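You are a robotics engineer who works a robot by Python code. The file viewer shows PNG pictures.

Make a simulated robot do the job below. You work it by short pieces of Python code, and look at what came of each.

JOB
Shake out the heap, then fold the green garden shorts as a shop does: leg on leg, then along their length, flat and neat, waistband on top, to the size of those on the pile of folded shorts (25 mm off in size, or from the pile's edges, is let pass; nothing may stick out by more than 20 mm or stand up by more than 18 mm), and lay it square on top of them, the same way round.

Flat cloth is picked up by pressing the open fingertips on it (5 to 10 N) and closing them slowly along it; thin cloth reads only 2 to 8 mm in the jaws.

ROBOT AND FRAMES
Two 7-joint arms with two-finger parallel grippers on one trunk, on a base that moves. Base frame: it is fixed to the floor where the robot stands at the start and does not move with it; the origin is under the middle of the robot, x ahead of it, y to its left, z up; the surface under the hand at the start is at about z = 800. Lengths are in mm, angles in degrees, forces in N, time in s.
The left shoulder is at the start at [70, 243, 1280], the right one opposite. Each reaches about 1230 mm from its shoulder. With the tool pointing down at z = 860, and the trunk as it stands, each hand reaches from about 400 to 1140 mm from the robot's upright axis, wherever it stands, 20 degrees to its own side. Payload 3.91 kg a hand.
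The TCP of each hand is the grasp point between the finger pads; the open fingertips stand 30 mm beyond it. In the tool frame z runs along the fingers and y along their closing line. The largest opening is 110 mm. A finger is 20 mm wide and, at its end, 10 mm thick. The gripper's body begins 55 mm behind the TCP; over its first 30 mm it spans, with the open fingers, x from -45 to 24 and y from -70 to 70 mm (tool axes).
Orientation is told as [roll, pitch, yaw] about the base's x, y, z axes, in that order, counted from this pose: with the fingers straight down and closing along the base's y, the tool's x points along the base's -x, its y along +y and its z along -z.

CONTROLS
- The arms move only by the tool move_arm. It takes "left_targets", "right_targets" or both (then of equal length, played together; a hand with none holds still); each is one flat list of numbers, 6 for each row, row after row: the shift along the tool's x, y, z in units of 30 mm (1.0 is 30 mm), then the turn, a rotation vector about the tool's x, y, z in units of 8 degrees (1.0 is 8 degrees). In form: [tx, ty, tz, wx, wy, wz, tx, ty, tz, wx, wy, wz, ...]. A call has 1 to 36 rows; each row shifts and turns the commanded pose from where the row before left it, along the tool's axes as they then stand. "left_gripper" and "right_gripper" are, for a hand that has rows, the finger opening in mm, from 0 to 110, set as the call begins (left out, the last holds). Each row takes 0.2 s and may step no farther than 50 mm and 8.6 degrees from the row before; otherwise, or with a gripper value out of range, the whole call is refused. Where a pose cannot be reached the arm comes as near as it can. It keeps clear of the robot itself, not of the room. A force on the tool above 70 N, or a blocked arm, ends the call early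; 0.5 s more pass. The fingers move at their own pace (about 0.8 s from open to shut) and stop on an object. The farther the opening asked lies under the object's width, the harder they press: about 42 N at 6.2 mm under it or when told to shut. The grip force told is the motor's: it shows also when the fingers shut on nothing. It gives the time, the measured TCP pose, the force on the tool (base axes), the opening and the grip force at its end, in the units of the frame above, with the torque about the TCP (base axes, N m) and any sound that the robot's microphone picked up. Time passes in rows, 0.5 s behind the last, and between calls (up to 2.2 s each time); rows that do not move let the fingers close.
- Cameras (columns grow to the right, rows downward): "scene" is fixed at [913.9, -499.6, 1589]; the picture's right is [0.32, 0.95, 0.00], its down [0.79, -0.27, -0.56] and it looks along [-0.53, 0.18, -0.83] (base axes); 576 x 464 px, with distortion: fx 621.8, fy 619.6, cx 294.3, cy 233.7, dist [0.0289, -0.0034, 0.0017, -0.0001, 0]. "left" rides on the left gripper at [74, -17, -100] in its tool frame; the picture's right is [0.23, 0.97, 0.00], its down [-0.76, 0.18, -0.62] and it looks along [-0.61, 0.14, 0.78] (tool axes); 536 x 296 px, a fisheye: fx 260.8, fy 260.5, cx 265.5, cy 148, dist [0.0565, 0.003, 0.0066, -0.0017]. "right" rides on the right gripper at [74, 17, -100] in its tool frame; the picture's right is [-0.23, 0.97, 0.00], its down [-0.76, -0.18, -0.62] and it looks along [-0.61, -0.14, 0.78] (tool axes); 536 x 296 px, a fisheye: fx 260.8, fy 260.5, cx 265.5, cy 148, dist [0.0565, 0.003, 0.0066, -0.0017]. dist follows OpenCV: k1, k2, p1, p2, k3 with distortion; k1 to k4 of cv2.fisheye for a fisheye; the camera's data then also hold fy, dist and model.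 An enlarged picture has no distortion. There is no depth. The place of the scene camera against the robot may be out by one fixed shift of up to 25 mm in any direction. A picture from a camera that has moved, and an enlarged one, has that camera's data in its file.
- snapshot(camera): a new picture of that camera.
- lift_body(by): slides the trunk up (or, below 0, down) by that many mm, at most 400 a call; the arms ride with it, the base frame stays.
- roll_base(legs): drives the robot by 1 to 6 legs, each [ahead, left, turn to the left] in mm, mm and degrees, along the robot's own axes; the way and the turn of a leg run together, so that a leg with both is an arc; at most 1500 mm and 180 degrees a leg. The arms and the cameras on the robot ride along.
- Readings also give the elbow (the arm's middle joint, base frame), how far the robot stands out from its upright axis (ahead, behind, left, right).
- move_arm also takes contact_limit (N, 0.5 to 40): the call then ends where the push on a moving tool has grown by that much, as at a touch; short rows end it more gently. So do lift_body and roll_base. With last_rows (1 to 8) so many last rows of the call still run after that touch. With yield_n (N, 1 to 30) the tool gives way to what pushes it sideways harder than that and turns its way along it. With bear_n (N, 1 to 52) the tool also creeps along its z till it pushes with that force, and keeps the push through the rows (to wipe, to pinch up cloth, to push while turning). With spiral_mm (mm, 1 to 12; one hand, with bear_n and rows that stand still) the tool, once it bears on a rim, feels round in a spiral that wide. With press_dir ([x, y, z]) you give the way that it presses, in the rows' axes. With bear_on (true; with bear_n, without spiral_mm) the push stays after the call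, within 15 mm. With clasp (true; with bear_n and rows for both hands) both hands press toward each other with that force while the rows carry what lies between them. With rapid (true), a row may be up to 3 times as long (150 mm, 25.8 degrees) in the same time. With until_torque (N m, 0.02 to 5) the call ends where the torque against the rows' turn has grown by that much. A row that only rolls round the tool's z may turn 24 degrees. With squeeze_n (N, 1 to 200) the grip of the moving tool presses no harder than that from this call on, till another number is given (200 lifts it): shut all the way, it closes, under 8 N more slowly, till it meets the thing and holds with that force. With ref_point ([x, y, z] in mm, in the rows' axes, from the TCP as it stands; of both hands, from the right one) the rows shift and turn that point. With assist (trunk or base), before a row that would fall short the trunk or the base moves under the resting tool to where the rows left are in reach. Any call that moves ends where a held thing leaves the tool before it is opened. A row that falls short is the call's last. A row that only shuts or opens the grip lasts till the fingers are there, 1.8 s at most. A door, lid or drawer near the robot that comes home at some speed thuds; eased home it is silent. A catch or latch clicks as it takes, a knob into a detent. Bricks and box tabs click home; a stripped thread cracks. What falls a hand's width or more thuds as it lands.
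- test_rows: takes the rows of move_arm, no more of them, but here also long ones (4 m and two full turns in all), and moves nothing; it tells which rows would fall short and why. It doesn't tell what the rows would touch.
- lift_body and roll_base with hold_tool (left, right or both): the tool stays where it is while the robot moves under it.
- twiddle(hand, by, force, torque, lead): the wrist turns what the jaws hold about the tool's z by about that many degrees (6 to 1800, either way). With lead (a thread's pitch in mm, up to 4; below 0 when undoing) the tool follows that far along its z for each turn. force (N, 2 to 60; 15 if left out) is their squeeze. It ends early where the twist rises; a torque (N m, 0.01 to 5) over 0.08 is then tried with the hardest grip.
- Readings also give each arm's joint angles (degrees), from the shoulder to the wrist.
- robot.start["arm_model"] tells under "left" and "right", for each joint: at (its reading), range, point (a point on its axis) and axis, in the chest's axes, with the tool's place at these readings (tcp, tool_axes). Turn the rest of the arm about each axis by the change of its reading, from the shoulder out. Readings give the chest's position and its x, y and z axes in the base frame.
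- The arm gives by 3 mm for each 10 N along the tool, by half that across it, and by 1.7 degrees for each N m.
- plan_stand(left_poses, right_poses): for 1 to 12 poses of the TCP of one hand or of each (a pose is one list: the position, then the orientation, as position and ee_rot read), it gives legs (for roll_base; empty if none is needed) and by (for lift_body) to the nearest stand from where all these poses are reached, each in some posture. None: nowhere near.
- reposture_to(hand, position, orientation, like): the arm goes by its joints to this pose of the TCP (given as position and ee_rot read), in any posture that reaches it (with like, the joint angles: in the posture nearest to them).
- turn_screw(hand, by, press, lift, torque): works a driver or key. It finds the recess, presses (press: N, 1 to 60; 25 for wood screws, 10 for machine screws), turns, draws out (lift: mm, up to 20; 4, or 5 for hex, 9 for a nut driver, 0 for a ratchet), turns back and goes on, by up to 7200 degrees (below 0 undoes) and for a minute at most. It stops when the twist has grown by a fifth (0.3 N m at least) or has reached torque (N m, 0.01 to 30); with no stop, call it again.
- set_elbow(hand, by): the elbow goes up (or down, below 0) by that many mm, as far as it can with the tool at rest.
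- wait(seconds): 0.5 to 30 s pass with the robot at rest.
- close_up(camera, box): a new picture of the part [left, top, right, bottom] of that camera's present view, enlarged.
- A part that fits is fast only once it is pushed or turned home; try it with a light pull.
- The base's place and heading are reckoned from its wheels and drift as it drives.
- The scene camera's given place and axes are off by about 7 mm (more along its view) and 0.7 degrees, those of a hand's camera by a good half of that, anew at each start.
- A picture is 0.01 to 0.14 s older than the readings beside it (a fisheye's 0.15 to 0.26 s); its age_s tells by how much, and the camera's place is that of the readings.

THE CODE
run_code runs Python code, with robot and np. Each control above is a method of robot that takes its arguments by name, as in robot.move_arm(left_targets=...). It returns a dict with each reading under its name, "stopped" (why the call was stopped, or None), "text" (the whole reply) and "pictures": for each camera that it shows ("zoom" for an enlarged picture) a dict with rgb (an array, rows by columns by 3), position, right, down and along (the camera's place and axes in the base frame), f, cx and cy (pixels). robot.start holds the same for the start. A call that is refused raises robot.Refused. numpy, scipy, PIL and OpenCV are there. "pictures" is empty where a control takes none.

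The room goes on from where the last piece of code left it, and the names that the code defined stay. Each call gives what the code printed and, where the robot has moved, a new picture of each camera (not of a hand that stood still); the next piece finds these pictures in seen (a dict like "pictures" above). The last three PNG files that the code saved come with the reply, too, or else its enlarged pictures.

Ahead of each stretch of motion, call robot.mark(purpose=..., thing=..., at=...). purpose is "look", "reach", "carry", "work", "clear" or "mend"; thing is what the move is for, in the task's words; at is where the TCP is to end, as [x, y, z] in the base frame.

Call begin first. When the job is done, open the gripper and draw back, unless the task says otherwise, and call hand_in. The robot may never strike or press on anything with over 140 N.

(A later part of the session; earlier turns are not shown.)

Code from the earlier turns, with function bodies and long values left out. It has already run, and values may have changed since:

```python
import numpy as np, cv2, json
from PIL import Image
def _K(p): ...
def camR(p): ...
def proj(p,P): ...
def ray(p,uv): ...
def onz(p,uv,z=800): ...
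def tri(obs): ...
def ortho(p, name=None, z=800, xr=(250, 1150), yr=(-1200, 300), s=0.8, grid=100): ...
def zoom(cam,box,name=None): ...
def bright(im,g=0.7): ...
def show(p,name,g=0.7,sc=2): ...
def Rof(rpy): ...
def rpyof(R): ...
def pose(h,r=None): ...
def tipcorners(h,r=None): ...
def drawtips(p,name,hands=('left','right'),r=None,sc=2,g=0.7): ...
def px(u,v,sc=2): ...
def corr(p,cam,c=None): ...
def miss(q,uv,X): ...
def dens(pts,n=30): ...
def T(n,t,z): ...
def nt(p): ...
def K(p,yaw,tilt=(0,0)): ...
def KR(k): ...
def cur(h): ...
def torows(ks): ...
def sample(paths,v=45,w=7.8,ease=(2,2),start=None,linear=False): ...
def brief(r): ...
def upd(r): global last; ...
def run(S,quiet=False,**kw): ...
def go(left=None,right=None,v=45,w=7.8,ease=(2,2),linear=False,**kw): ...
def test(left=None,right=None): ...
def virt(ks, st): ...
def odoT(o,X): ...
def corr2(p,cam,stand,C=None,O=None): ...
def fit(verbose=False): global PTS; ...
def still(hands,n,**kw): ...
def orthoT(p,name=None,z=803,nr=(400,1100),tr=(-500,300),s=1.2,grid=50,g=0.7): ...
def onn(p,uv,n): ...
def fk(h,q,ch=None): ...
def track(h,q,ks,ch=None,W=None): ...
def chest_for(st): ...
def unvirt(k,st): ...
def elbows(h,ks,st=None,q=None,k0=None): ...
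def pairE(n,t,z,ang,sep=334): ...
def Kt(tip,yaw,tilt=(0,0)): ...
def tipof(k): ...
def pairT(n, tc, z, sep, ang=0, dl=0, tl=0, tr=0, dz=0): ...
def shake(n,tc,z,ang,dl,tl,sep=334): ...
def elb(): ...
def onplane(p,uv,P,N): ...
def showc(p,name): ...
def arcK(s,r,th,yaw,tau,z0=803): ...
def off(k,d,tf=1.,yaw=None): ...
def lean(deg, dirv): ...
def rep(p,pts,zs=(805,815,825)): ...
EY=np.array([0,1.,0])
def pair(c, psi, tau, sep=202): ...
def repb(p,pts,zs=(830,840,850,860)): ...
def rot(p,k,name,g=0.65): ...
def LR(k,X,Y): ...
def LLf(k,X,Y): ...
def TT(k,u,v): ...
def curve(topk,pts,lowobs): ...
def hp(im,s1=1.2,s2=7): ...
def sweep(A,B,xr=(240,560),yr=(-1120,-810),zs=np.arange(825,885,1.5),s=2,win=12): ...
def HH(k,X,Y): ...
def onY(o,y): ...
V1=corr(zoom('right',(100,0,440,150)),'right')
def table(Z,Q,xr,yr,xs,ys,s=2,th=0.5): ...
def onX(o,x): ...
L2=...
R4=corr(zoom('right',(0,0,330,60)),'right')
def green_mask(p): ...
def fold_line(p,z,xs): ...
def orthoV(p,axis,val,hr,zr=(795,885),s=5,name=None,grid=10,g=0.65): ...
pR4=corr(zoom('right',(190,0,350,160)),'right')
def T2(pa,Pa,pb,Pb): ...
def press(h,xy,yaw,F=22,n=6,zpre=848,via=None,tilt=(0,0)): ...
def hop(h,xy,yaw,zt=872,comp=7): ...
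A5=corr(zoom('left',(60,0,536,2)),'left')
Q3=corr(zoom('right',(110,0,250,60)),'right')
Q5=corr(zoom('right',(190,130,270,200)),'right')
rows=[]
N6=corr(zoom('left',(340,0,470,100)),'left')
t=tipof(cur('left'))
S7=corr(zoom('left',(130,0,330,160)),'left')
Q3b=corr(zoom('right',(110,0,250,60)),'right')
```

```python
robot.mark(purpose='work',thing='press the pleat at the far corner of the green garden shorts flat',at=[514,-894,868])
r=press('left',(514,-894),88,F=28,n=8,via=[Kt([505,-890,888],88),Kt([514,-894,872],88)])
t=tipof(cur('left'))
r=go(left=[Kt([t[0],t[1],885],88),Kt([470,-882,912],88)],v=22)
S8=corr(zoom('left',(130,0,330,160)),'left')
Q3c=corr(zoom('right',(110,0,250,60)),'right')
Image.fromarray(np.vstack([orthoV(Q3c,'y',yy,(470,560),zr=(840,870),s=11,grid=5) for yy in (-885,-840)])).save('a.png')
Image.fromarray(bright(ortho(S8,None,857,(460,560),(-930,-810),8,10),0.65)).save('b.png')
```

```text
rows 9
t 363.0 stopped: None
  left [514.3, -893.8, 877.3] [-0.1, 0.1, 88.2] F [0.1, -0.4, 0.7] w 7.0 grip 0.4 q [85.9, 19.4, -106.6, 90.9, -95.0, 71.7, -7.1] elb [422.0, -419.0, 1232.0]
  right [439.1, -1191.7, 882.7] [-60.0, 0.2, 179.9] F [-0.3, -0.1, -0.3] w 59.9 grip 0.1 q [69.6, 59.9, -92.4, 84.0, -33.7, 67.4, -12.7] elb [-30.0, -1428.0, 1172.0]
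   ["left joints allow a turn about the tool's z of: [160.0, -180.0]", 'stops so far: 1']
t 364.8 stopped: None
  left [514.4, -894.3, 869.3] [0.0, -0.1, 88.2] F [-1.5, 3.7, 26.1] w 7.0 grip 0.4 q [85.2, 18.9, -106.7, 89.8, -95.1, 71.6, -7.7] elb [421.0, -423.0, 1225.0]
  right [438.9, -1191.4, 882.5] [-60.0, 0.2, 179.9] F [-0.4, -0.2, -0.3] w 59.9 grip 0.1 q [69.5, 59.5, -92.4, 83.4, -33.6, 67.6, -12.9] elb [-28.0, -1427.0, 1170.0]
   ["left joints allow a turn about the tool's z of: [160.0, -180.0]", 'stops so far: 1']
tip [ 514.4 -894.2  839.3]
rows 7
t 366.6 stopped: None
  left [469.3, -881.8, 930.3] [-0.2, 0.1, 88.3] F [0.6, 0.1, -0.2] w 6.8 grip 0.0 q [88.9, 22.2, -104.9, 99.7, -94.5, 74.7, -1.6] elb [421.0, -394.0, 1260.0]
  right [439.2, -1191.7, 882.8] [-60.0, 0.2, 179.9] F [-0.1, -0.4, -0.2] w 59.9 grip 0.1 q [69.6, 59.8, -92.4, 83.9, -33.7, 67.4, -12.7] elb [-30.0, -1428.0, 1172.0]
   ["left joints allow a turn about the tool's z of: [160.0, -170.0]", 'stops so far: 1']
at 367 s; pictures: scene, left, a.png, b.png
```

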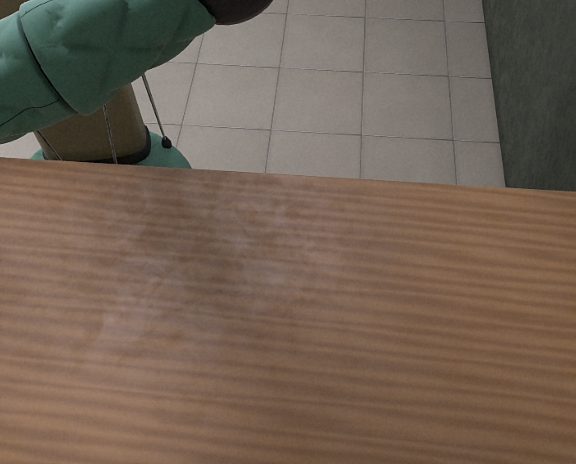

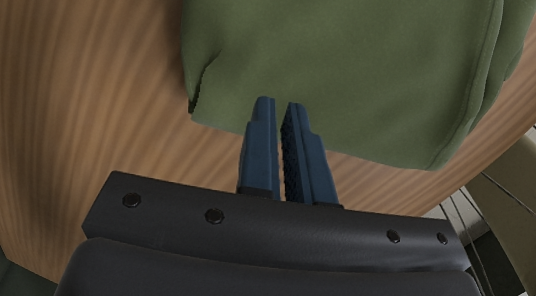

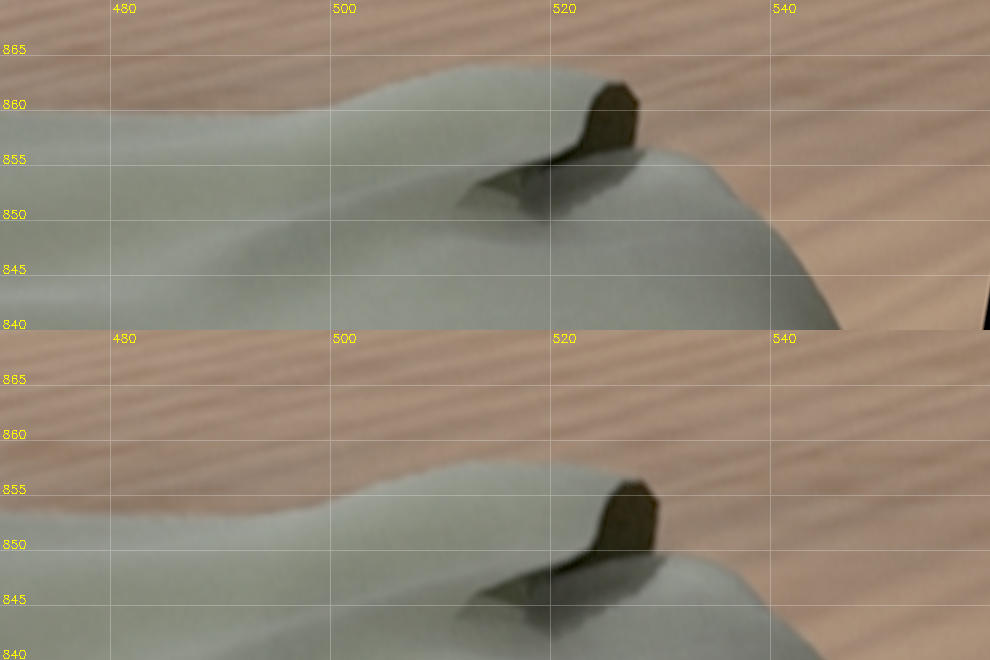

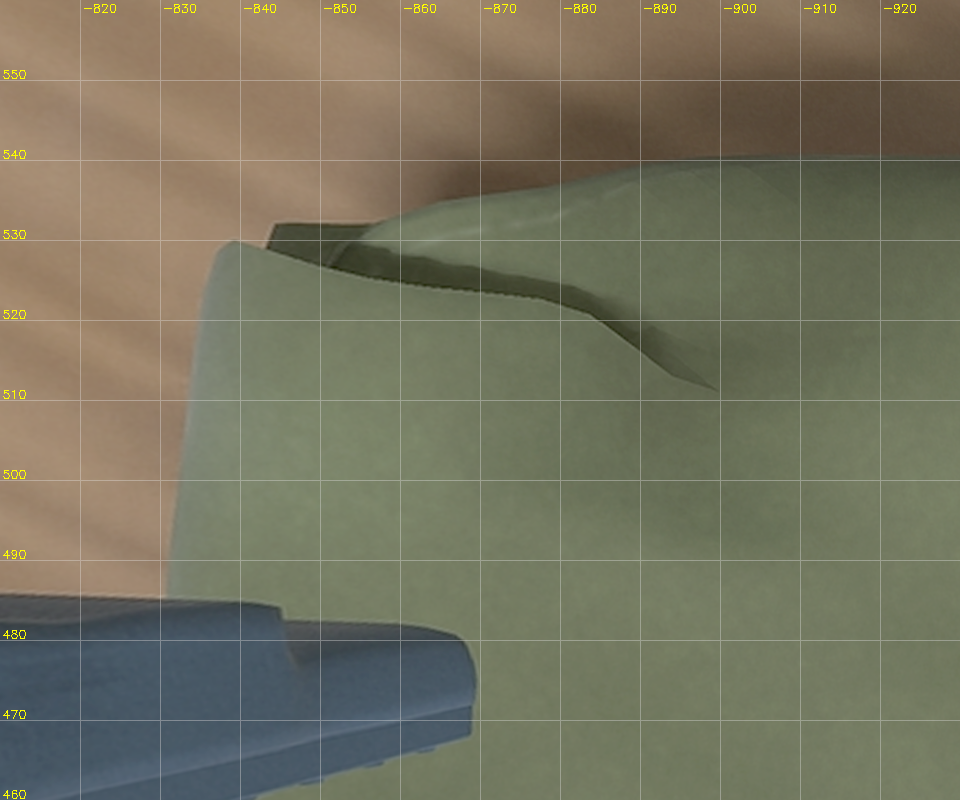

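```python
N7=corr(zoom('left',(380,0,536,170)),'left')
LD=Kt([298,-868,905],92)
robot.mark(purpose='reach',thing='near rim of the green garden shorts',at=LD[:3].round().tolist())
print(test(left=[LD,Kt([297,-882,836],92),Kt([271,-908,836],92)])['text'])
r=go(left=[LD],v=40)
N8=corr(zoom('left',(150,0,420,2)),'left')
Z,Q=sweep(N8,N6,xr=(230,370),yr=(-1050,-800),zs=np.arange(825,875,1.),s=2,win=9)
table(Z,Q,(230,370),(-1050,-800),range(344,245,-7),range(-830,-1040,-12),th=0.4)
Z,Q=sweep(N8,N7,xr=(230,370),yr=(-1050,-800),zs=np.arange(825,875,1.),s=2,win=9)
table(Z,Q,(230,370),(-1050,-800),range(344,245,-7),range(-830,-1040,-12),th=0.4)
Image.fromarray(bright(ortho(N8,None,850,(230,370),(-1050,-800),4,10),0.65)).save('a.png')
```

```text
every row is in reach
every row is in reach
rows 7
t 368.4 stopped: None
  left [298.7, -866.7, 935.8] [0.0, -0.1, 91.8] F [0.2, -0.2, -0.1] w 6.8 grip 0.0 q [89.6, 21.9, -106.6, 119.2, -99.3, 75.6, 22.2] elb [421.0, -396.0, 1262.0]
  right [439.3, -1191.5, 882.7] [-60.0, 0.2, 179.9] F [-0.2, -0.6, -0.4] w 59.9 grip 0.0 q [69.8, 59.9, -92.4, 84.0, -33.7, 67.5, -12.5] elb [-30.0, -1429.0, 1170.0]
   ["left joints allow a turn about the tool's z of: [190.0, -150.0]", 'stops so far: 1']
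      830  842  854  866  878  890  902  914  926  938  950  962  974  986  998 1010 1022 1034
344    852    .  847  847    .  846  846  846  846  844  843  843  843    .    .    .    .    .
337    855  871  846  846    .  845  845    .  845  844  843  845  844    .    .    .    .    .
330    857  873  846  845  846    .  844  845  844  844  844  850  851    .    .    .    .    .
323    867  874  846  845  845    .  843  845  845  845  851  851  851    .    .    .    .    .
316      .    .  846  845    .  844  844  851  852  851  851  851  850    .    .    .    .    .
309      .  873  873  855  854  841  840  853  853  852  851  849  848    .    .    .    .    .
302      .    .  837  856  857  856  855  854  852  848  848  848  848  843    .    .    .    .
295    846  850  837  857  857  857  855  852  848  847  847  848  848  846    .    .    .    .
288    845    .    .    .    .  852  854  852  848  847  847  847  844  842    .    .    .    .
281      .    .    .    .  850  851  853  852  849  847  845    .    .    .    .    .    .    .
274      .    .    .    .  848  849  850  850  848  841  839  841    .    .    .    .    .    .
267      .    .  838  861  846  847  849  849  847  839  838  841  841    .    .    .    .    .
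260      .    .  837  862    .    .    .  848    .  838  837  840  840  825  836    .    .    .
253      .  872  854  860    .    .    .    .    .  837  836  836  863  826    .    .    .    .
246      .  867  866  856  858  844    .  865    .  857    .    .  827  825    .    .    .    .
      830  842  854  866  878  890  902  914  926  938  950  962  974  986  998 1010 1022 1034
344    852  869  848  848    .  846  846  847  847  846  845  845  845    .    .    .    .    .
337    852    .  848  847  846  846  846    .  846  845  845  846  846    .    .    .    .    .
330    851  849  848  873  847    .  845  845  845  845  846  853  854    .    .    .    .    .
323    850  848  848  846  847    .  845  845  846  845  853  854  854    .    .    .    .    .
316      .  854  848    .    .  846  846  848  847  845  853  854  853    .    .    .    .    .
309      .  864    .  856  849  865  847  848  856  854  853  852  851  832    .    .    .    .
302      .  863    .  859  859  848  858  857  855  851  851  851  851  832    .    .    .    .
295    850  852  868  859  859    .  857  855  852  851  851  851  851  850    .    .    .    .
288    849    .  871    .    .  855  857  856  853  851  851  851    .    .    .    .    .    .
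281    837    .    .    .  855  855  857  856  854  851    .    .  846  846    .    .    .    .
274    837    .  832  863  835  835  831  829    .  870  843  845  846    .    .    .    .    .
267      .    .  831  848  834  851  872  854  849  869  843  845  869    .    .    .    .    .
260    837    .  846  874  849    .  873    .  867  869  843    .  867    .  839    .    .    .
253    836  844  859  874  874  826  873  851  856  840    .  867  837  838    .    .    .    .
246    843  843  859  858  874  859  860  874  857  872    .  869  851  836    .    .    .    .
at 368 s; pictures: scene, left, a.png
```

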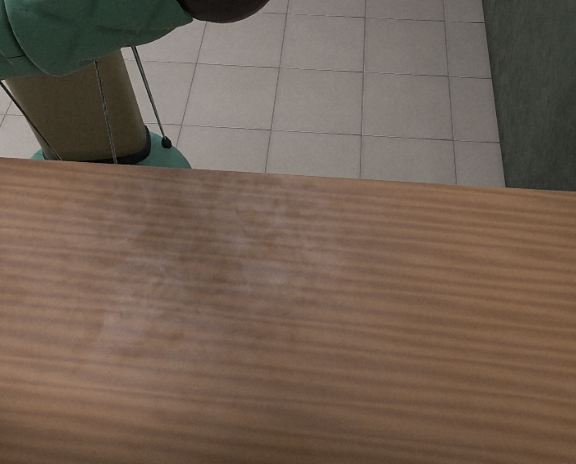

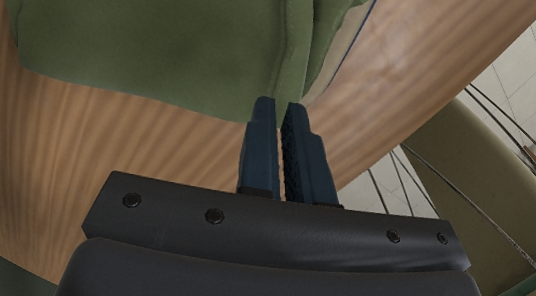

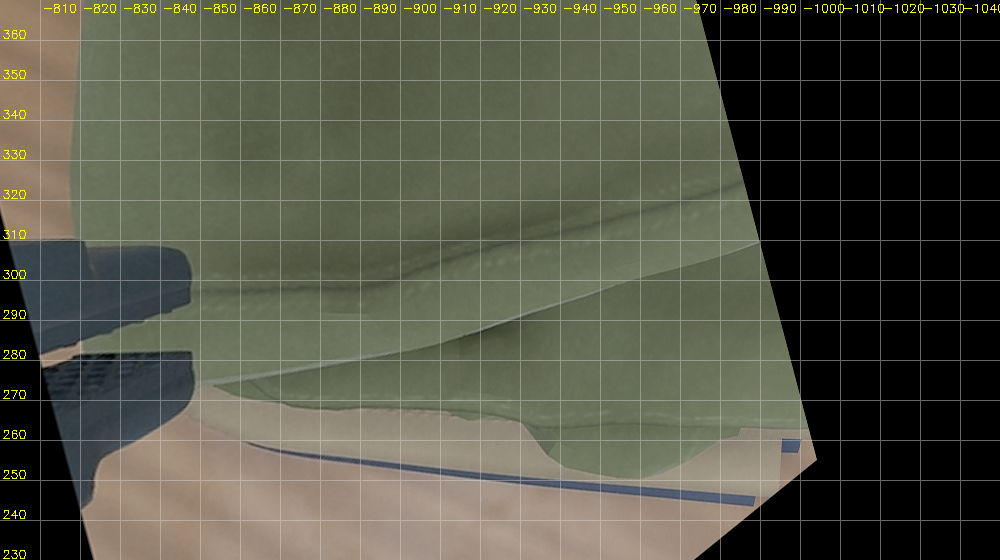

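```python
robot.mark(purpose='work',thing='press the near rim of the green garden shorts flat',at=[294,-878,868])
r=press('left',(294,-878),92,F=28,n=8,via=[Kt([294,-877,870],92)])
t=tipof(cur('left'))
robot.mark(purpose='clear',thing='green garden shorts',at=[330,-850,960])
r=go(left=[Kt([t[0],t[1],885],92),Kt([322,-852,935],90)],v=22)
N9=corr(zoom('left',(150,0,440,2)),'left')
Image.fromarray(bright(ortho(N9,None,850,(230,370),(-1050,-800),4,10),0.65)).save('a.png')
N9b=corr(zoom('left',(230,0,390,130)),'left')
rot(N9b,0,'b.png')
```

```text
rows 7
t 370.4 stopped: None
  left [293.9, -878.1, 877.5] [0.3, 0.2, 91.7] F [0.2, 0.1, 0.5] w 7.0 grip 0.1 q [85.6, 19.8, -109.5, 116.2, -103.8, 72.7, 22.7] elb [421.0, -414.0, 1227.0]
  right [439.1, -1191.6, 882.5] [-60.0, 0.2, 179.9] F [-0.1, -0.3, -0.4] w 59.9 grip 0.1 q [69.6, 59.8, -92.4, 83.9, -33.7, 67.4, -12.7] elb [-29.0, -1428.0, 1171.0]
   ["left joints allow a turn about the tool's z of: [190.0, -170.0]", 'stops so far: 1']
t 372.2 stopped: None
  left [293.8, -878.6, 869.1] [0.1, 0.0, 91.7] F [-3.3, 5.0, 29.2] w 7.0 grip 0.1 q [84.9, 19.5, -109.9, 115.4, -104.4, 72.6, 22.4] elb [420.0, -417.0, 1220.0]
  right [438.9, -1191.5, 882.4] [-60.0, 0.2, 179.9] F [0.0, -0.1, -0.5] w 59.9 grip 0.1 q [69.5, 59.5, -92.4, 83.4, -33.6, 67.6, -12.8] elb [-28.0, -1427.0, 1170.0]
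   ["left joints allow a turn about the tool's z of: [190.0, -170.0]", 'stops so far: 1']
tip [ 293.7 -878.6  839.1]
rows 8
t 374.2 stopped: None
  left [322.3, -851.1, 954.8] [0.0, 0.1, 90.1] F [0.4, 0.0, 0.1] w 6.8 grip 0.0 q [91.1, 24.5, -106.0, 119.0, -97.4, 75.7, 17.3] elb [418.0, -372.0, 1277.0]
  right [439.3, -1191.8, 882.9] [-60.0, 0.2, 179.9] F [-0.1, -0.4, -0.3] w 59.9 grip 0.1 q [69.7, 59.9, -92.4, 83.9, -33.7, 67.5, -12.6] elb [-30.0, -1428.0, 1171.0]
   ["left joints allow a turn about the tool's z of: [180.0, -160.0]", 'stops so far: 1']
at 374 s; pictures: scene, left, a.png, b.png
```

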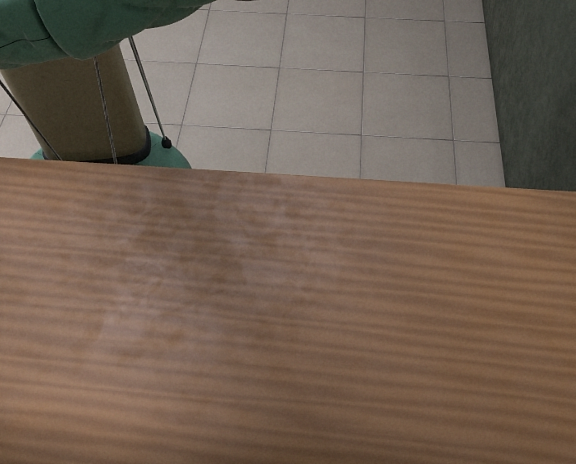

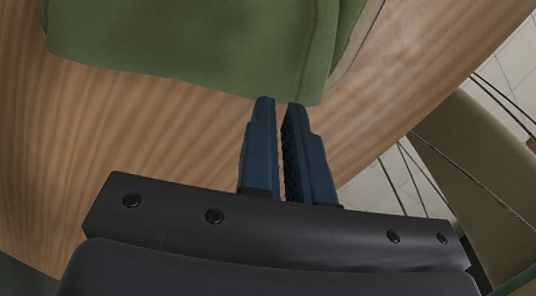

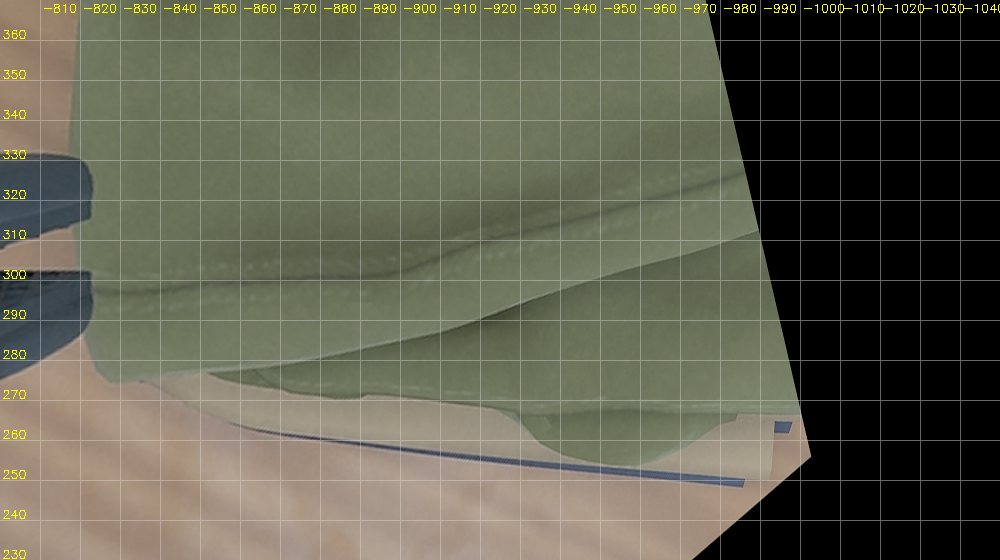

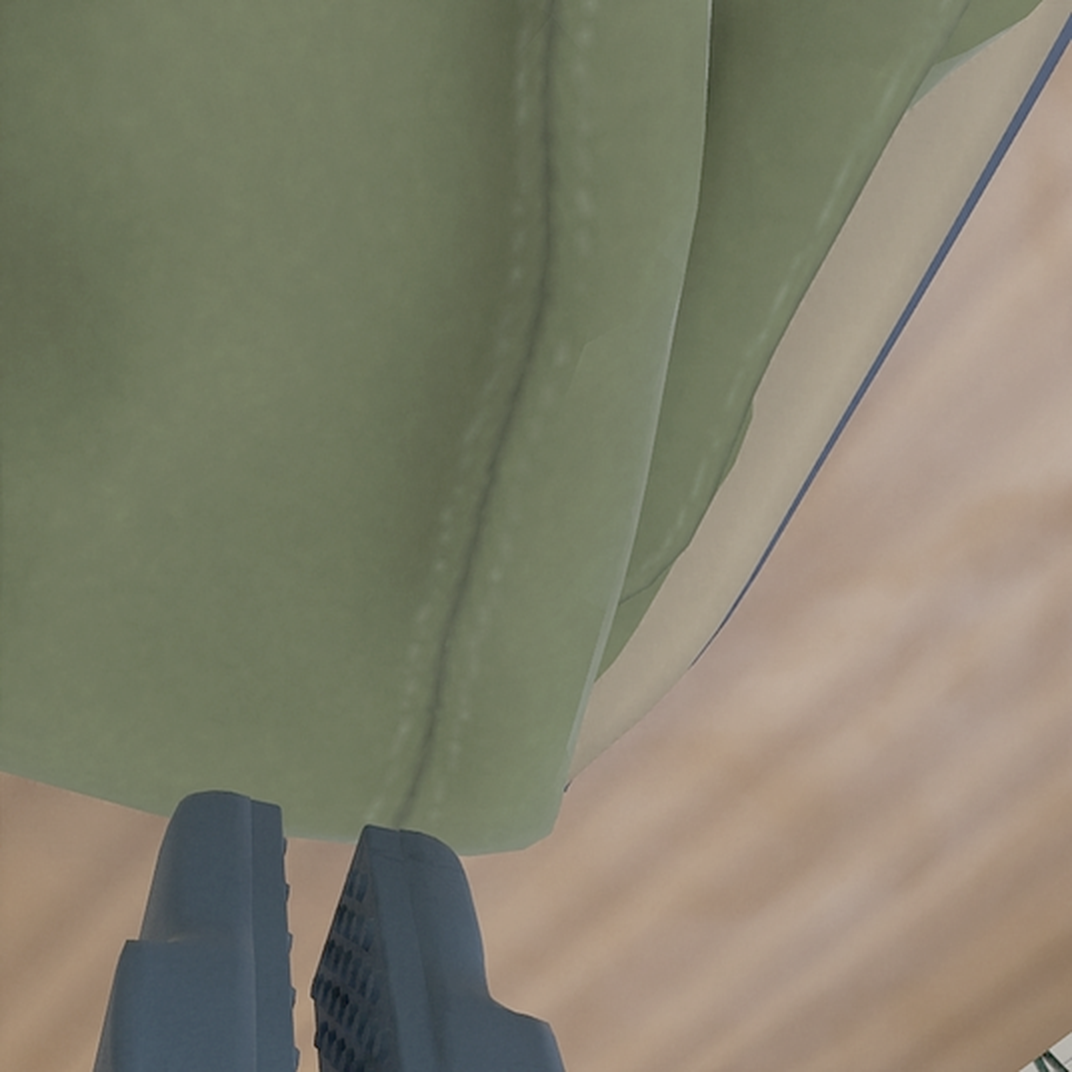

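```python
LE=Kt([440,-925,1060],85)
robot.mark(purpose='clear',thing='green garden shorts',at=LE[:3].round().tolist())
r=go(left=[LE],v=40,left_gripper=100)
A7=corr(zoom('left',(130,0,500,2)),'left')
Image.fromarray(bright(ortho(A7,None,840,(200,600),(-1160,-780),2.5,50),0.65)).save('a.png')
N10=corr(zoom('left',(290,0,440,110)),'left')
Z,Q=sweep(N9,N10,xr=(230,370),yr=(-1050,-800),zs=np.arange(825,875,1.),s=2,win=9)
table(Z,Q,(230,370),(-1050,-800),range(344,245,-7),range(-830,-1000,-12),th=0.4)
S9=corr(zoom('left',(160,10,290,120)),'left')
Z,Q=sweep(S8,S9,xr=(450,560),yr=(-1000,-810),zs=np.arange(835,875,1.),s=2,win=9)
table(Z,Q,(450,560),(-1000,-810),range(540,475,-5),range(-830,-960,-10),th=0.4)
Q1=corr(zoom('right',(150,0,350,2)),'right');Q2=corr(zoom('right',(120,0,380,200)),'right');Q3d=corr(zoom('right',(110,0,250,60)),'right')
Image.fromarray(np.vstack([orthoV(Q2,'y',-1098,(320,520)),orthoV(Q3d,'y',-845,(360,560))])).save('b.png')
```

```text
rows 7
t 376.0 stopped: None
  left [440.5, -925.1, 1089.5] [0.4, 0.0, 85.0] F [0.4, 0.1, 0.2] w 99.6 grip 0.0 q [97.8, 19.4, -98.2, 101.5, -84.1, 82.8, -1.9] elb [420.0, -420.0, 1344.0]
  right [439.2, -1191.5, 882.6] [-60.0, 0.2, 179.9] F [-0.2, -0.1, -0.2] w 59.9 grip 0.2 q [69.7, 59.9, -92.4, 84.0, -33.8, 67.4, -12.6] elb [-30.0, -1428.0, 1171.0]
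   ["left joints allow a turn about the tool's z of: [170.0, -200.0]", 'stops so far: 1']
      830  842  854  866  878  890  902  914  926  938  950  962  974  986  998
344    848    .  843  843  843  843  841  842  843  842  841  842  842    .    .
337      .    .  842  841  842  842  841  841  841  841  842  843  844    .    .
330      .    .  843  839  841  841  840  841  841  841  844  849  849    .    .
323      .    .    .  839  840  840  841  841  846  847  848  849  850    .    .
316      .  843  842  845  843  842  844  848  849  848  848  848  848    .    .
309      .  845  847  848  848  848  849  849  849  848  847  846  845  839    .
302    843  845  848  849  849  850  850  849  846  844  844  845  845  845    .
295    843  845  848  850  849  849  848  847  841  842  844  844  844  842    .
288      .  845  846  844  845  844  846  846  842  841  842  841  840  840    .
281    840  843    .  839  842  842  845  846  843  840  837  838  842  841    .
274    839  842  828  836  838  839  842  844  842  839  836  838  840  837  825
267    837    .  827  833  835  837  840  843  840  837  834  837  838  835    .
260      .    .  826  874  832  835    .    .  838  837  833  835  837  833    .
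253      .    .    .    .    .    .    .    .  845  837    .    .  833  828    .
246      .    .    .    .    .    .    .    .  844    .    .    .    .    .    .
      830  840  850  860  870  880  890  900  910  920  930  940  950
540      .    .    .    .    .    .    .    .    .    .    .    .    .
535    865    .    .    .    .    .    .  835    .    .    .    .    .
530    867    .    .    .    .    .    .  839  851    .  837    .    .
525    848    .    .    .    .    .    .    .  865    .  862    .    .
520    846    .    .    .    .    .    .    .    .  874  874  873    .
515    846    .    .    .    .    .    .    .    .    .    .  873    .
510      .    .    .    .    .    .    .    .    .    .    .    .    .
505      .    .    .    .    .    .    .    .    .  873  874    .    .
500    846    .    .    .    .    .    .    .    .  874  874    .    .
495    847    .    .    .    .    .    .    .    .    .    .    .    .
490      .    .    .    .    .    .    .    .    .    .    .    .    .
485      .    .    .    .    .    .    .  874    .    .  874    .    .
480      .    .    .    .    .    .  868  874  874  874  874    .    .
at 376 s; pictures: scene, left, a.png, b.png
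```

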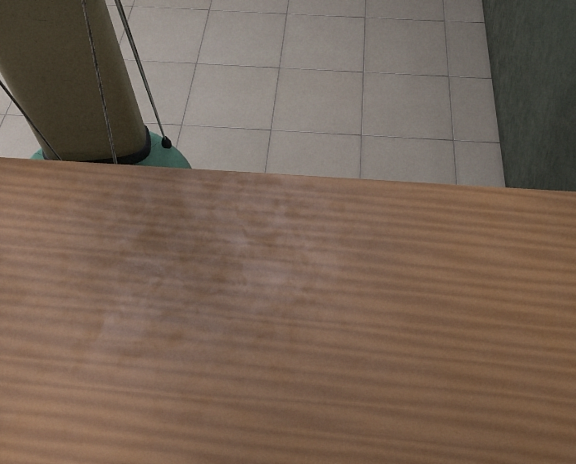

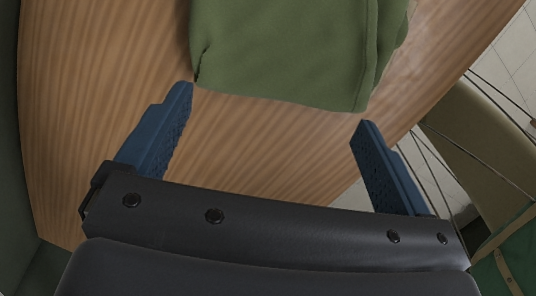

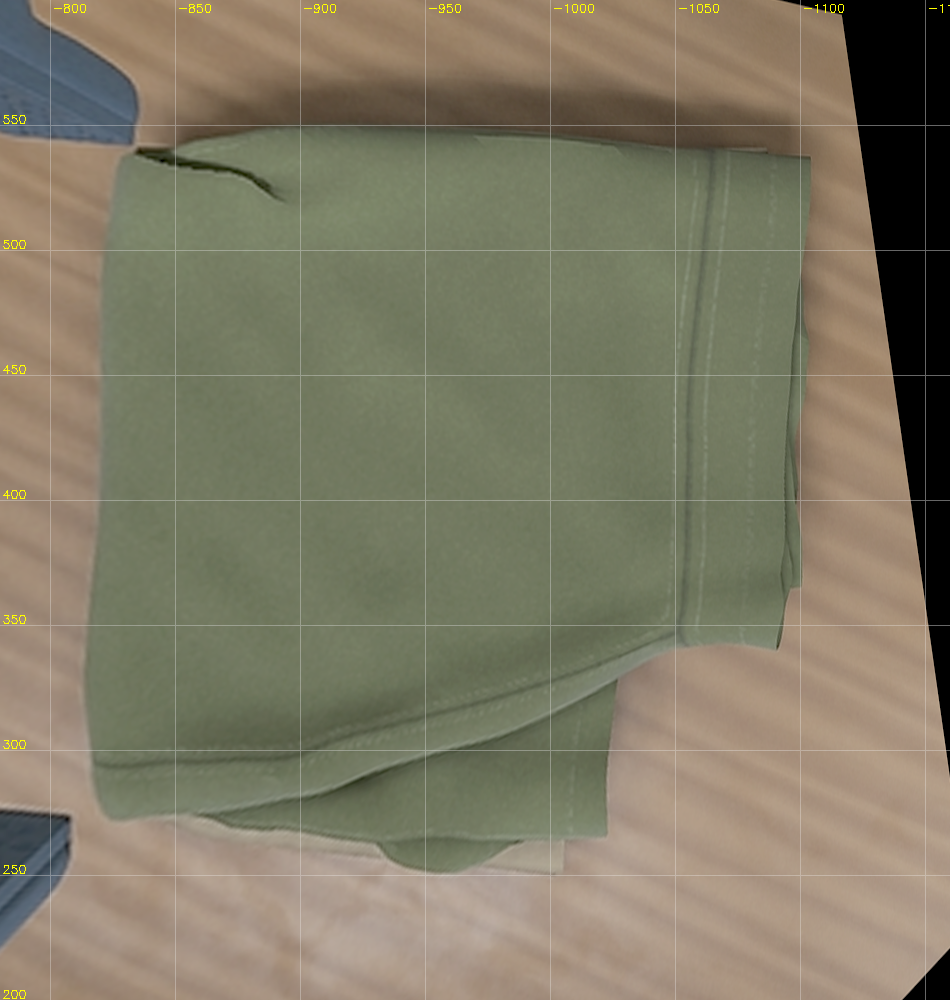

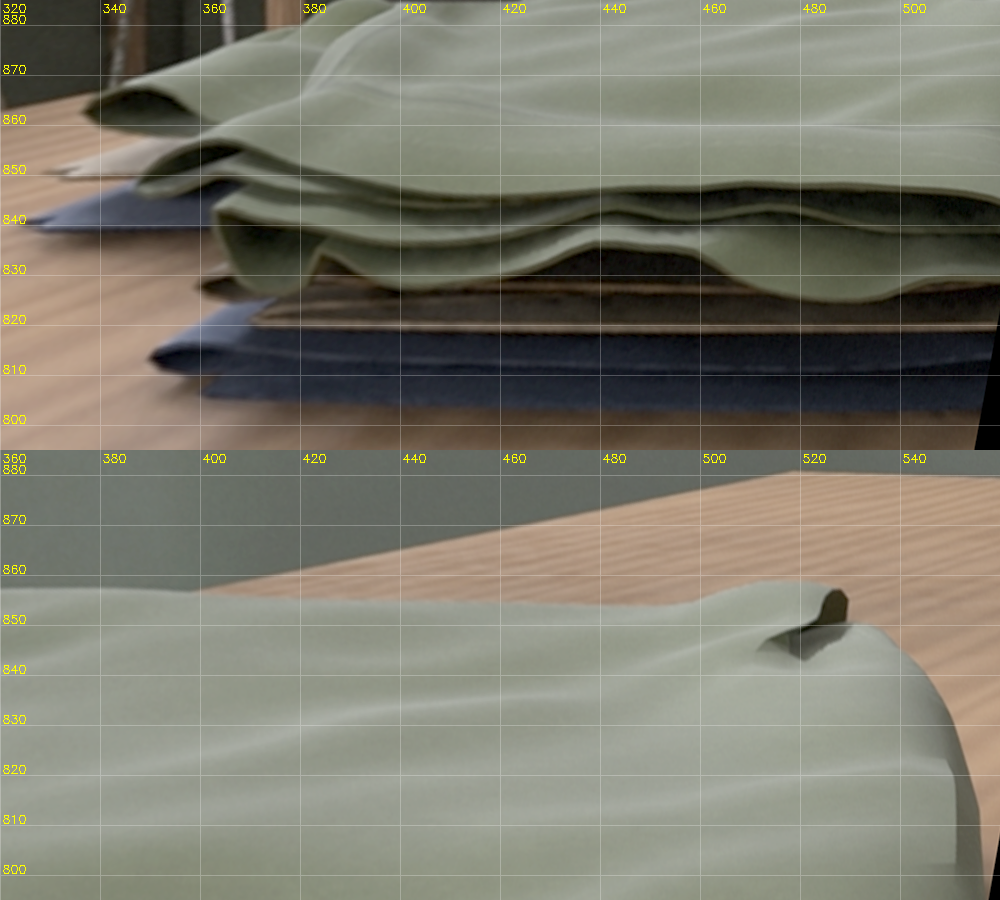

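```python
W0=Kt([488,-1147,856],-250,lean(14,EY)); W1=Kt([496.5,-1126,817],-270,lean(1,EY)); W2=Kt([496.5,-1105,817],-270,lean(1,EY))
print(test(right=[W0,W1,W2])['text'])
robot.mark(purpose='reach',thing='far half of the waistband of the green garden shorts',at=W1[:3].round().tolist())
r=go(right=[W0,W1],v=22)
A8=corr(zoom('left',(130,0,500,2)),'left')
Image.fromarray(bright(ortho(A8,None,836,(320,580),(-1140,-1000),4,10),0.65)).save('a.png')
pR8=corr(zoom('right',(130,40,400,250)),'right')
rot(pR8,2,'b.png')
```

```text
every row is in reach
every row is in reach
rows 16
t 379.6 stopped: None
  left [439.5, -924.5, 1089.7] [0.3, 0.1, 85.1] F [0.6, -0.2, 0.0] w 99.6 grip 0.2 q [97.7, 19.3, -98.3, 101.8, -84.3, 82.7, -1.5] elb [420.0, -421.0, 1346.0]
  right [496.7, -1126.3, 846.5] [0.2, -1.1, 89.9] F [-0.1, -0.2, -0.2] w 59.9 grip 0.1 q [96.2, 42.6, -125.5, 93.7, -86.4, 57.8, 126.8] elb [123.0, -1353.0, 1305.0]
   ["right joints allow a turn about the tool's z of: [50.0, -290.0]", 'stops so far: 1']
at 380 s; pictures: scene, right, a.png, b.png
```

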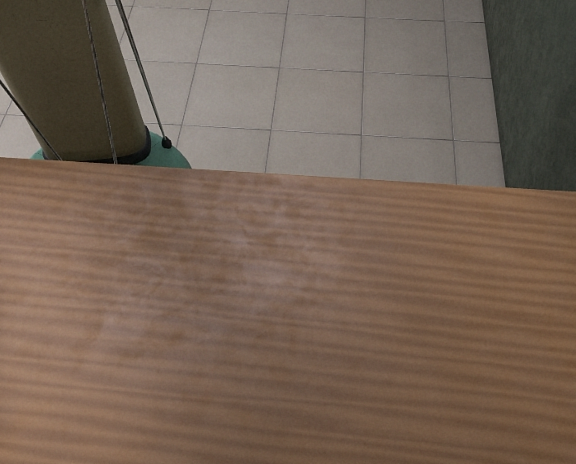

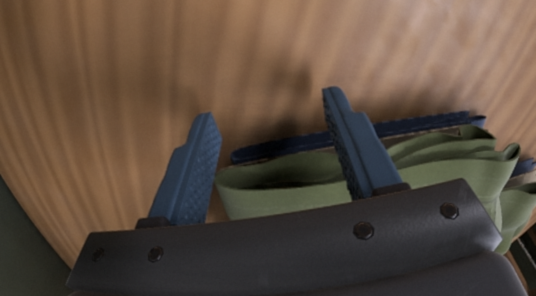

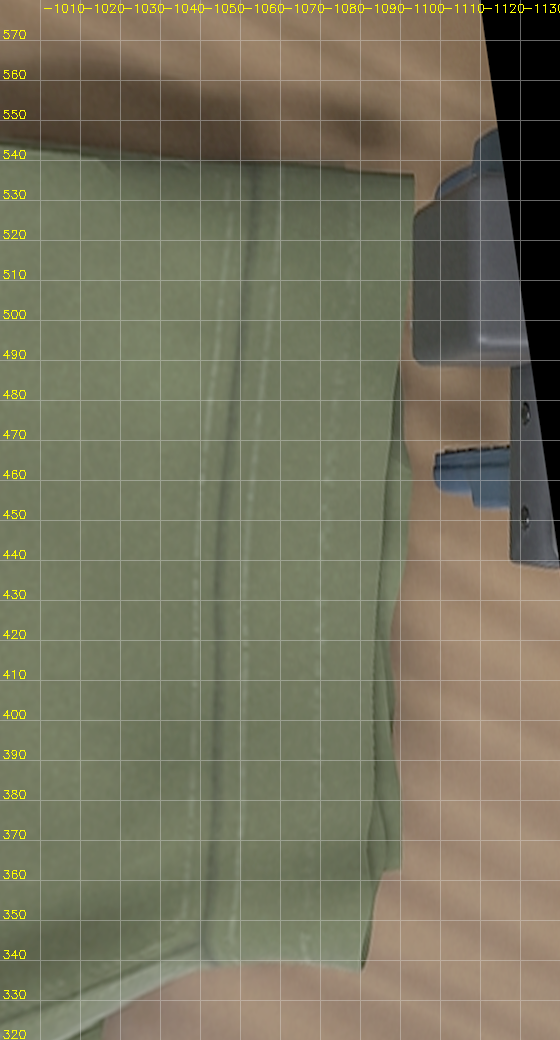

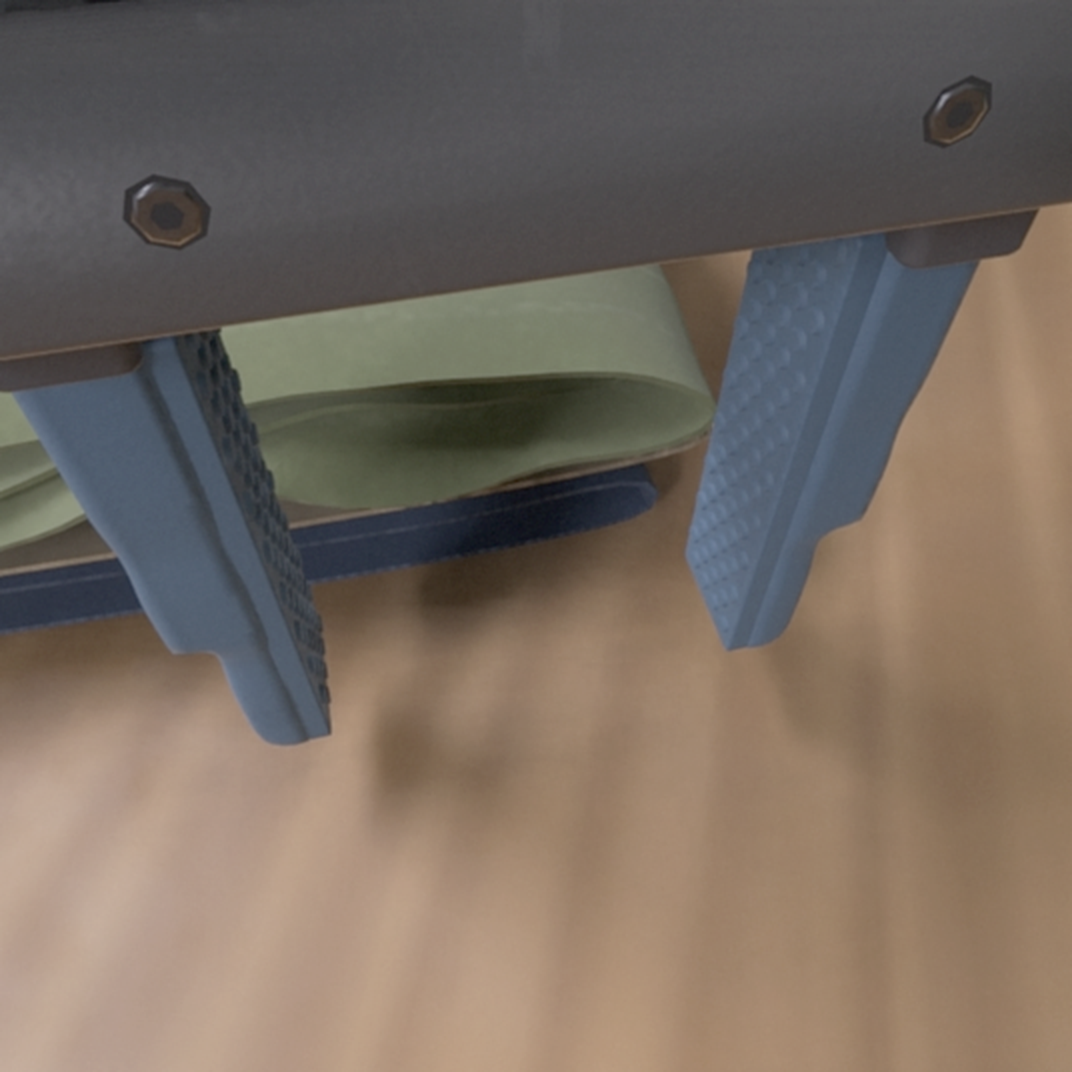

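```python
W2=Kt([495,-1104,817],-270,lean(1,EY))
robot.mark(purpose='work',thing='square in the waistband of the green garden shorts',at=W2[:3].round().tolist())
r=go(right=[W2],v=2.2,contact_limit=2.0)
A9=corr(zoom('left',(130,0,500,2)),'left')
Image.fromarray(bright(ortho(A9,None,840,(200,600),(-1160,-780),2.5,50),0.65)).save('a.png')
pR9=corr(zoom('right',(130,40,400,250)),'right')
rot(pR9,2,'b.png')
```

```text
rows 12
t 382.2 stopped: None
  left [439.7, -924.6, 1089.7] [0.3, 0.1, 85.1] F [0.6, -0.1, 0.0] w 99.6 grip 0.0 q [97.7, 19.2, -98.3, 101.7, -84.3, 82.7, -1.5] elb [420.0, -421.0, 1346.0]
  right [494.9, -1104.8, 847.5] [0.2, -1.1, 90.0] F [0.2, -0.8, -0.5] w 59.9 grip 0.0 q [96.2, 41.5, -125.2, 94.9, -87.0, 57.8, 129.1] elb [131.0, -1346.0, 1306.0]
   ["right joints allow a turn about the tool's z of: [40.0, -300.0]", 'stops so far: 1']
at 382 s; pictures: scene, right, a.png, b.png
```

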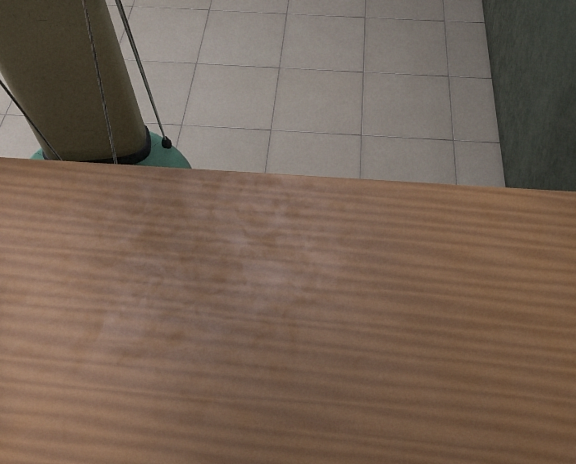

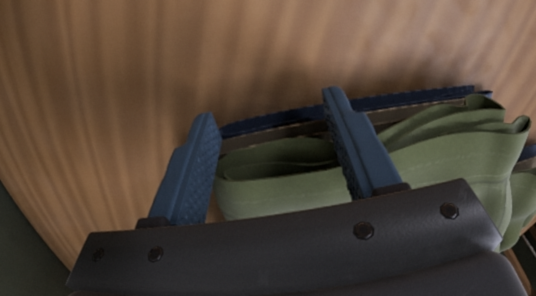

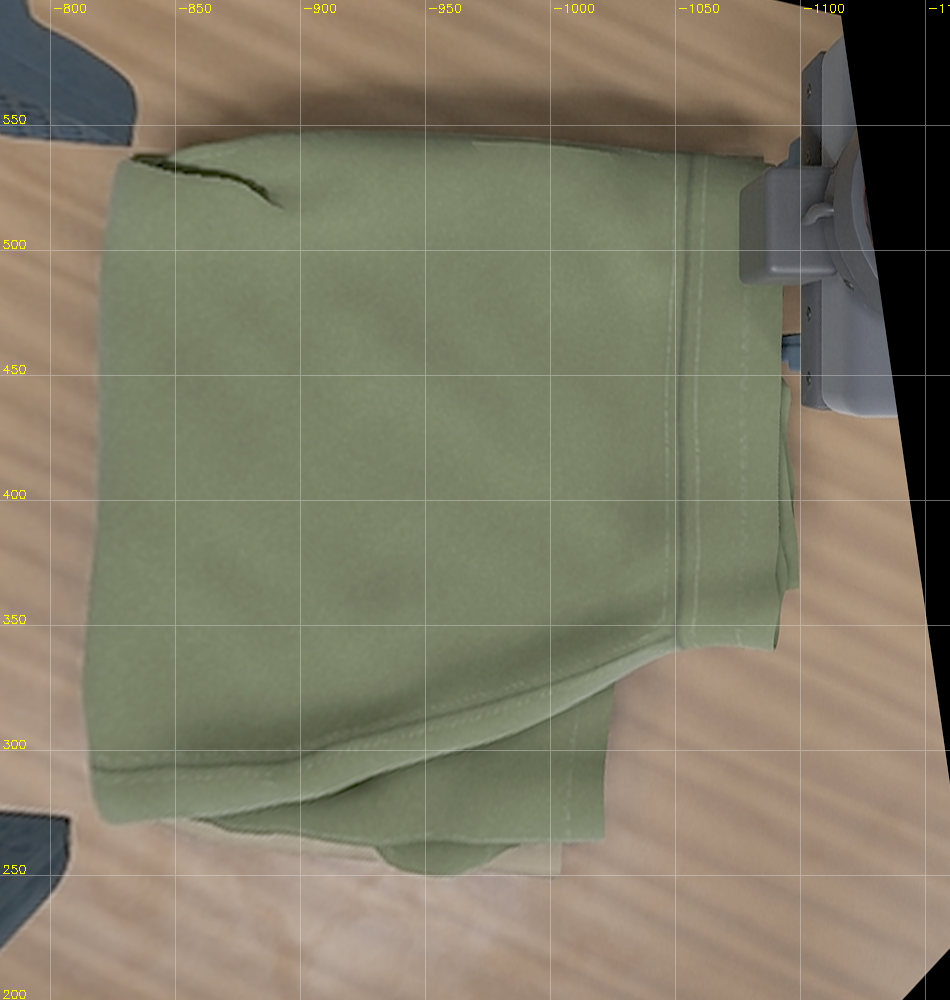

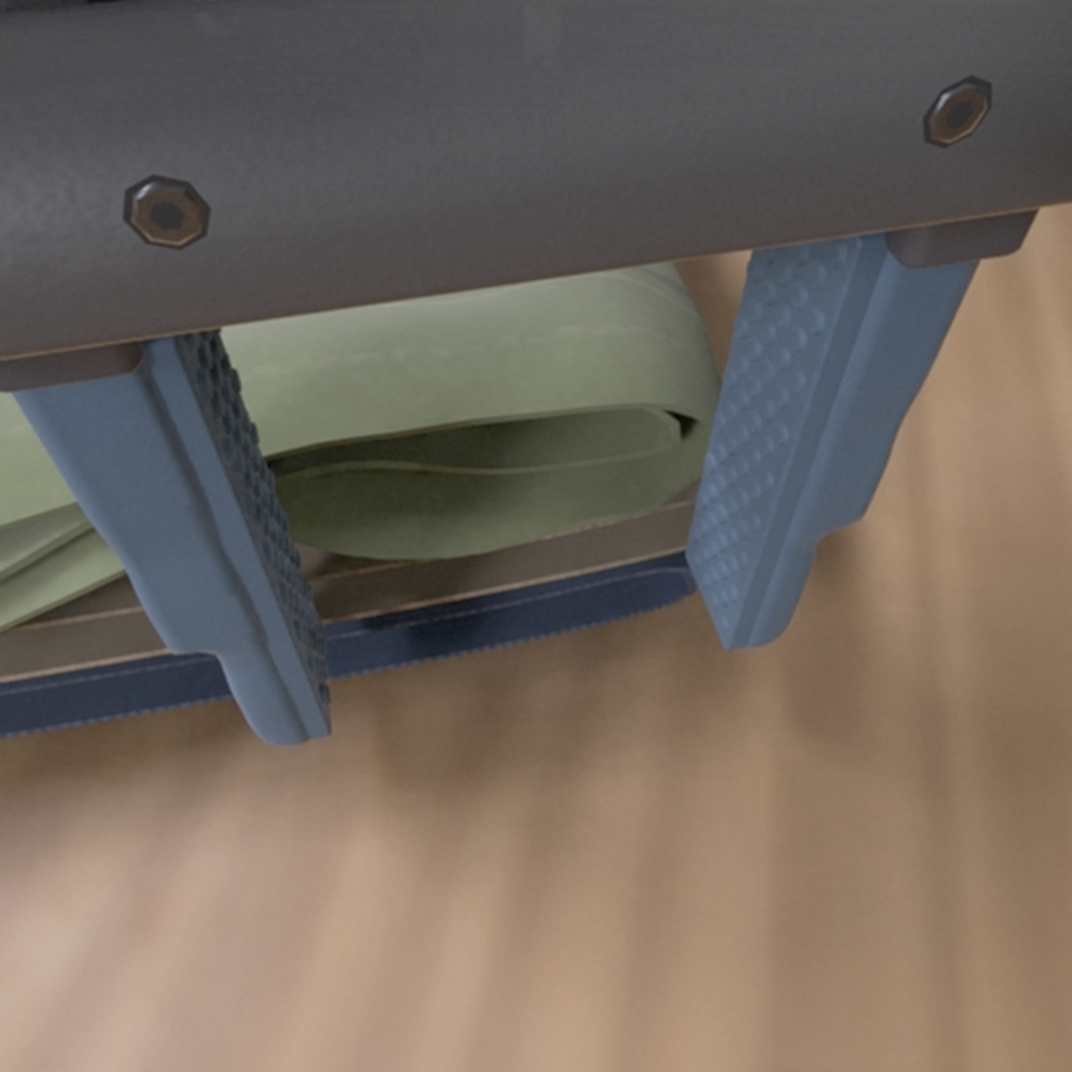

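```python
RE=Kt([480,-1215,950],-270,lean(10,EY))
robot.mark(purpose='clear',thing='green garden shorts',at=RE[:3].round().tolist())
r=go(right=[Kt([495,-1122,818],-270,lean(1,EY)),Kt([493,-1148,845],-270,lean(3,EY)),RE],v=14,ease=(4,2),right_gripper=100)
A10=corr(zoom('left',(130,0,500,2)),'left')
Image.fromarray(bright(ortho(A10,None,840,(200,600),(-1160,-780),2.5,50),0.65)).save('a.png')
pR10=corr(zoom('right',(110,40,420,260)),'right')
rot(pR10,2,'b.png')
```

```text
rows 17
t 386.1 stopped: None
  left [439.9, -924.7, 1089.5] [0.3, 0.1, 85.1] F [0.8, -0.1, -0.3] w 99.6 grip 0.1 q [97.7, 19.3, -98.2, 101.7, -84.2, 82.7, -1.6] elb [420.0, -421.0, 1345.0]
  right [479.0, -1219.9, 979.9] [-0.4, -9.7, 90.1] F [0.0, 0.0, -0.5] w 99.9 grip 0.1 q [103.8, 54.6, -120.7, 94.9, -74.4, 65.7, 111.6] elb [24.0, -1413.0, 1342.0]
   ["right joints allow a turn about the tool's z of: [70.0, -280.0]", 'stops so far: 1']
at 386 s; pictures: scene, right, a.png, b.png
```

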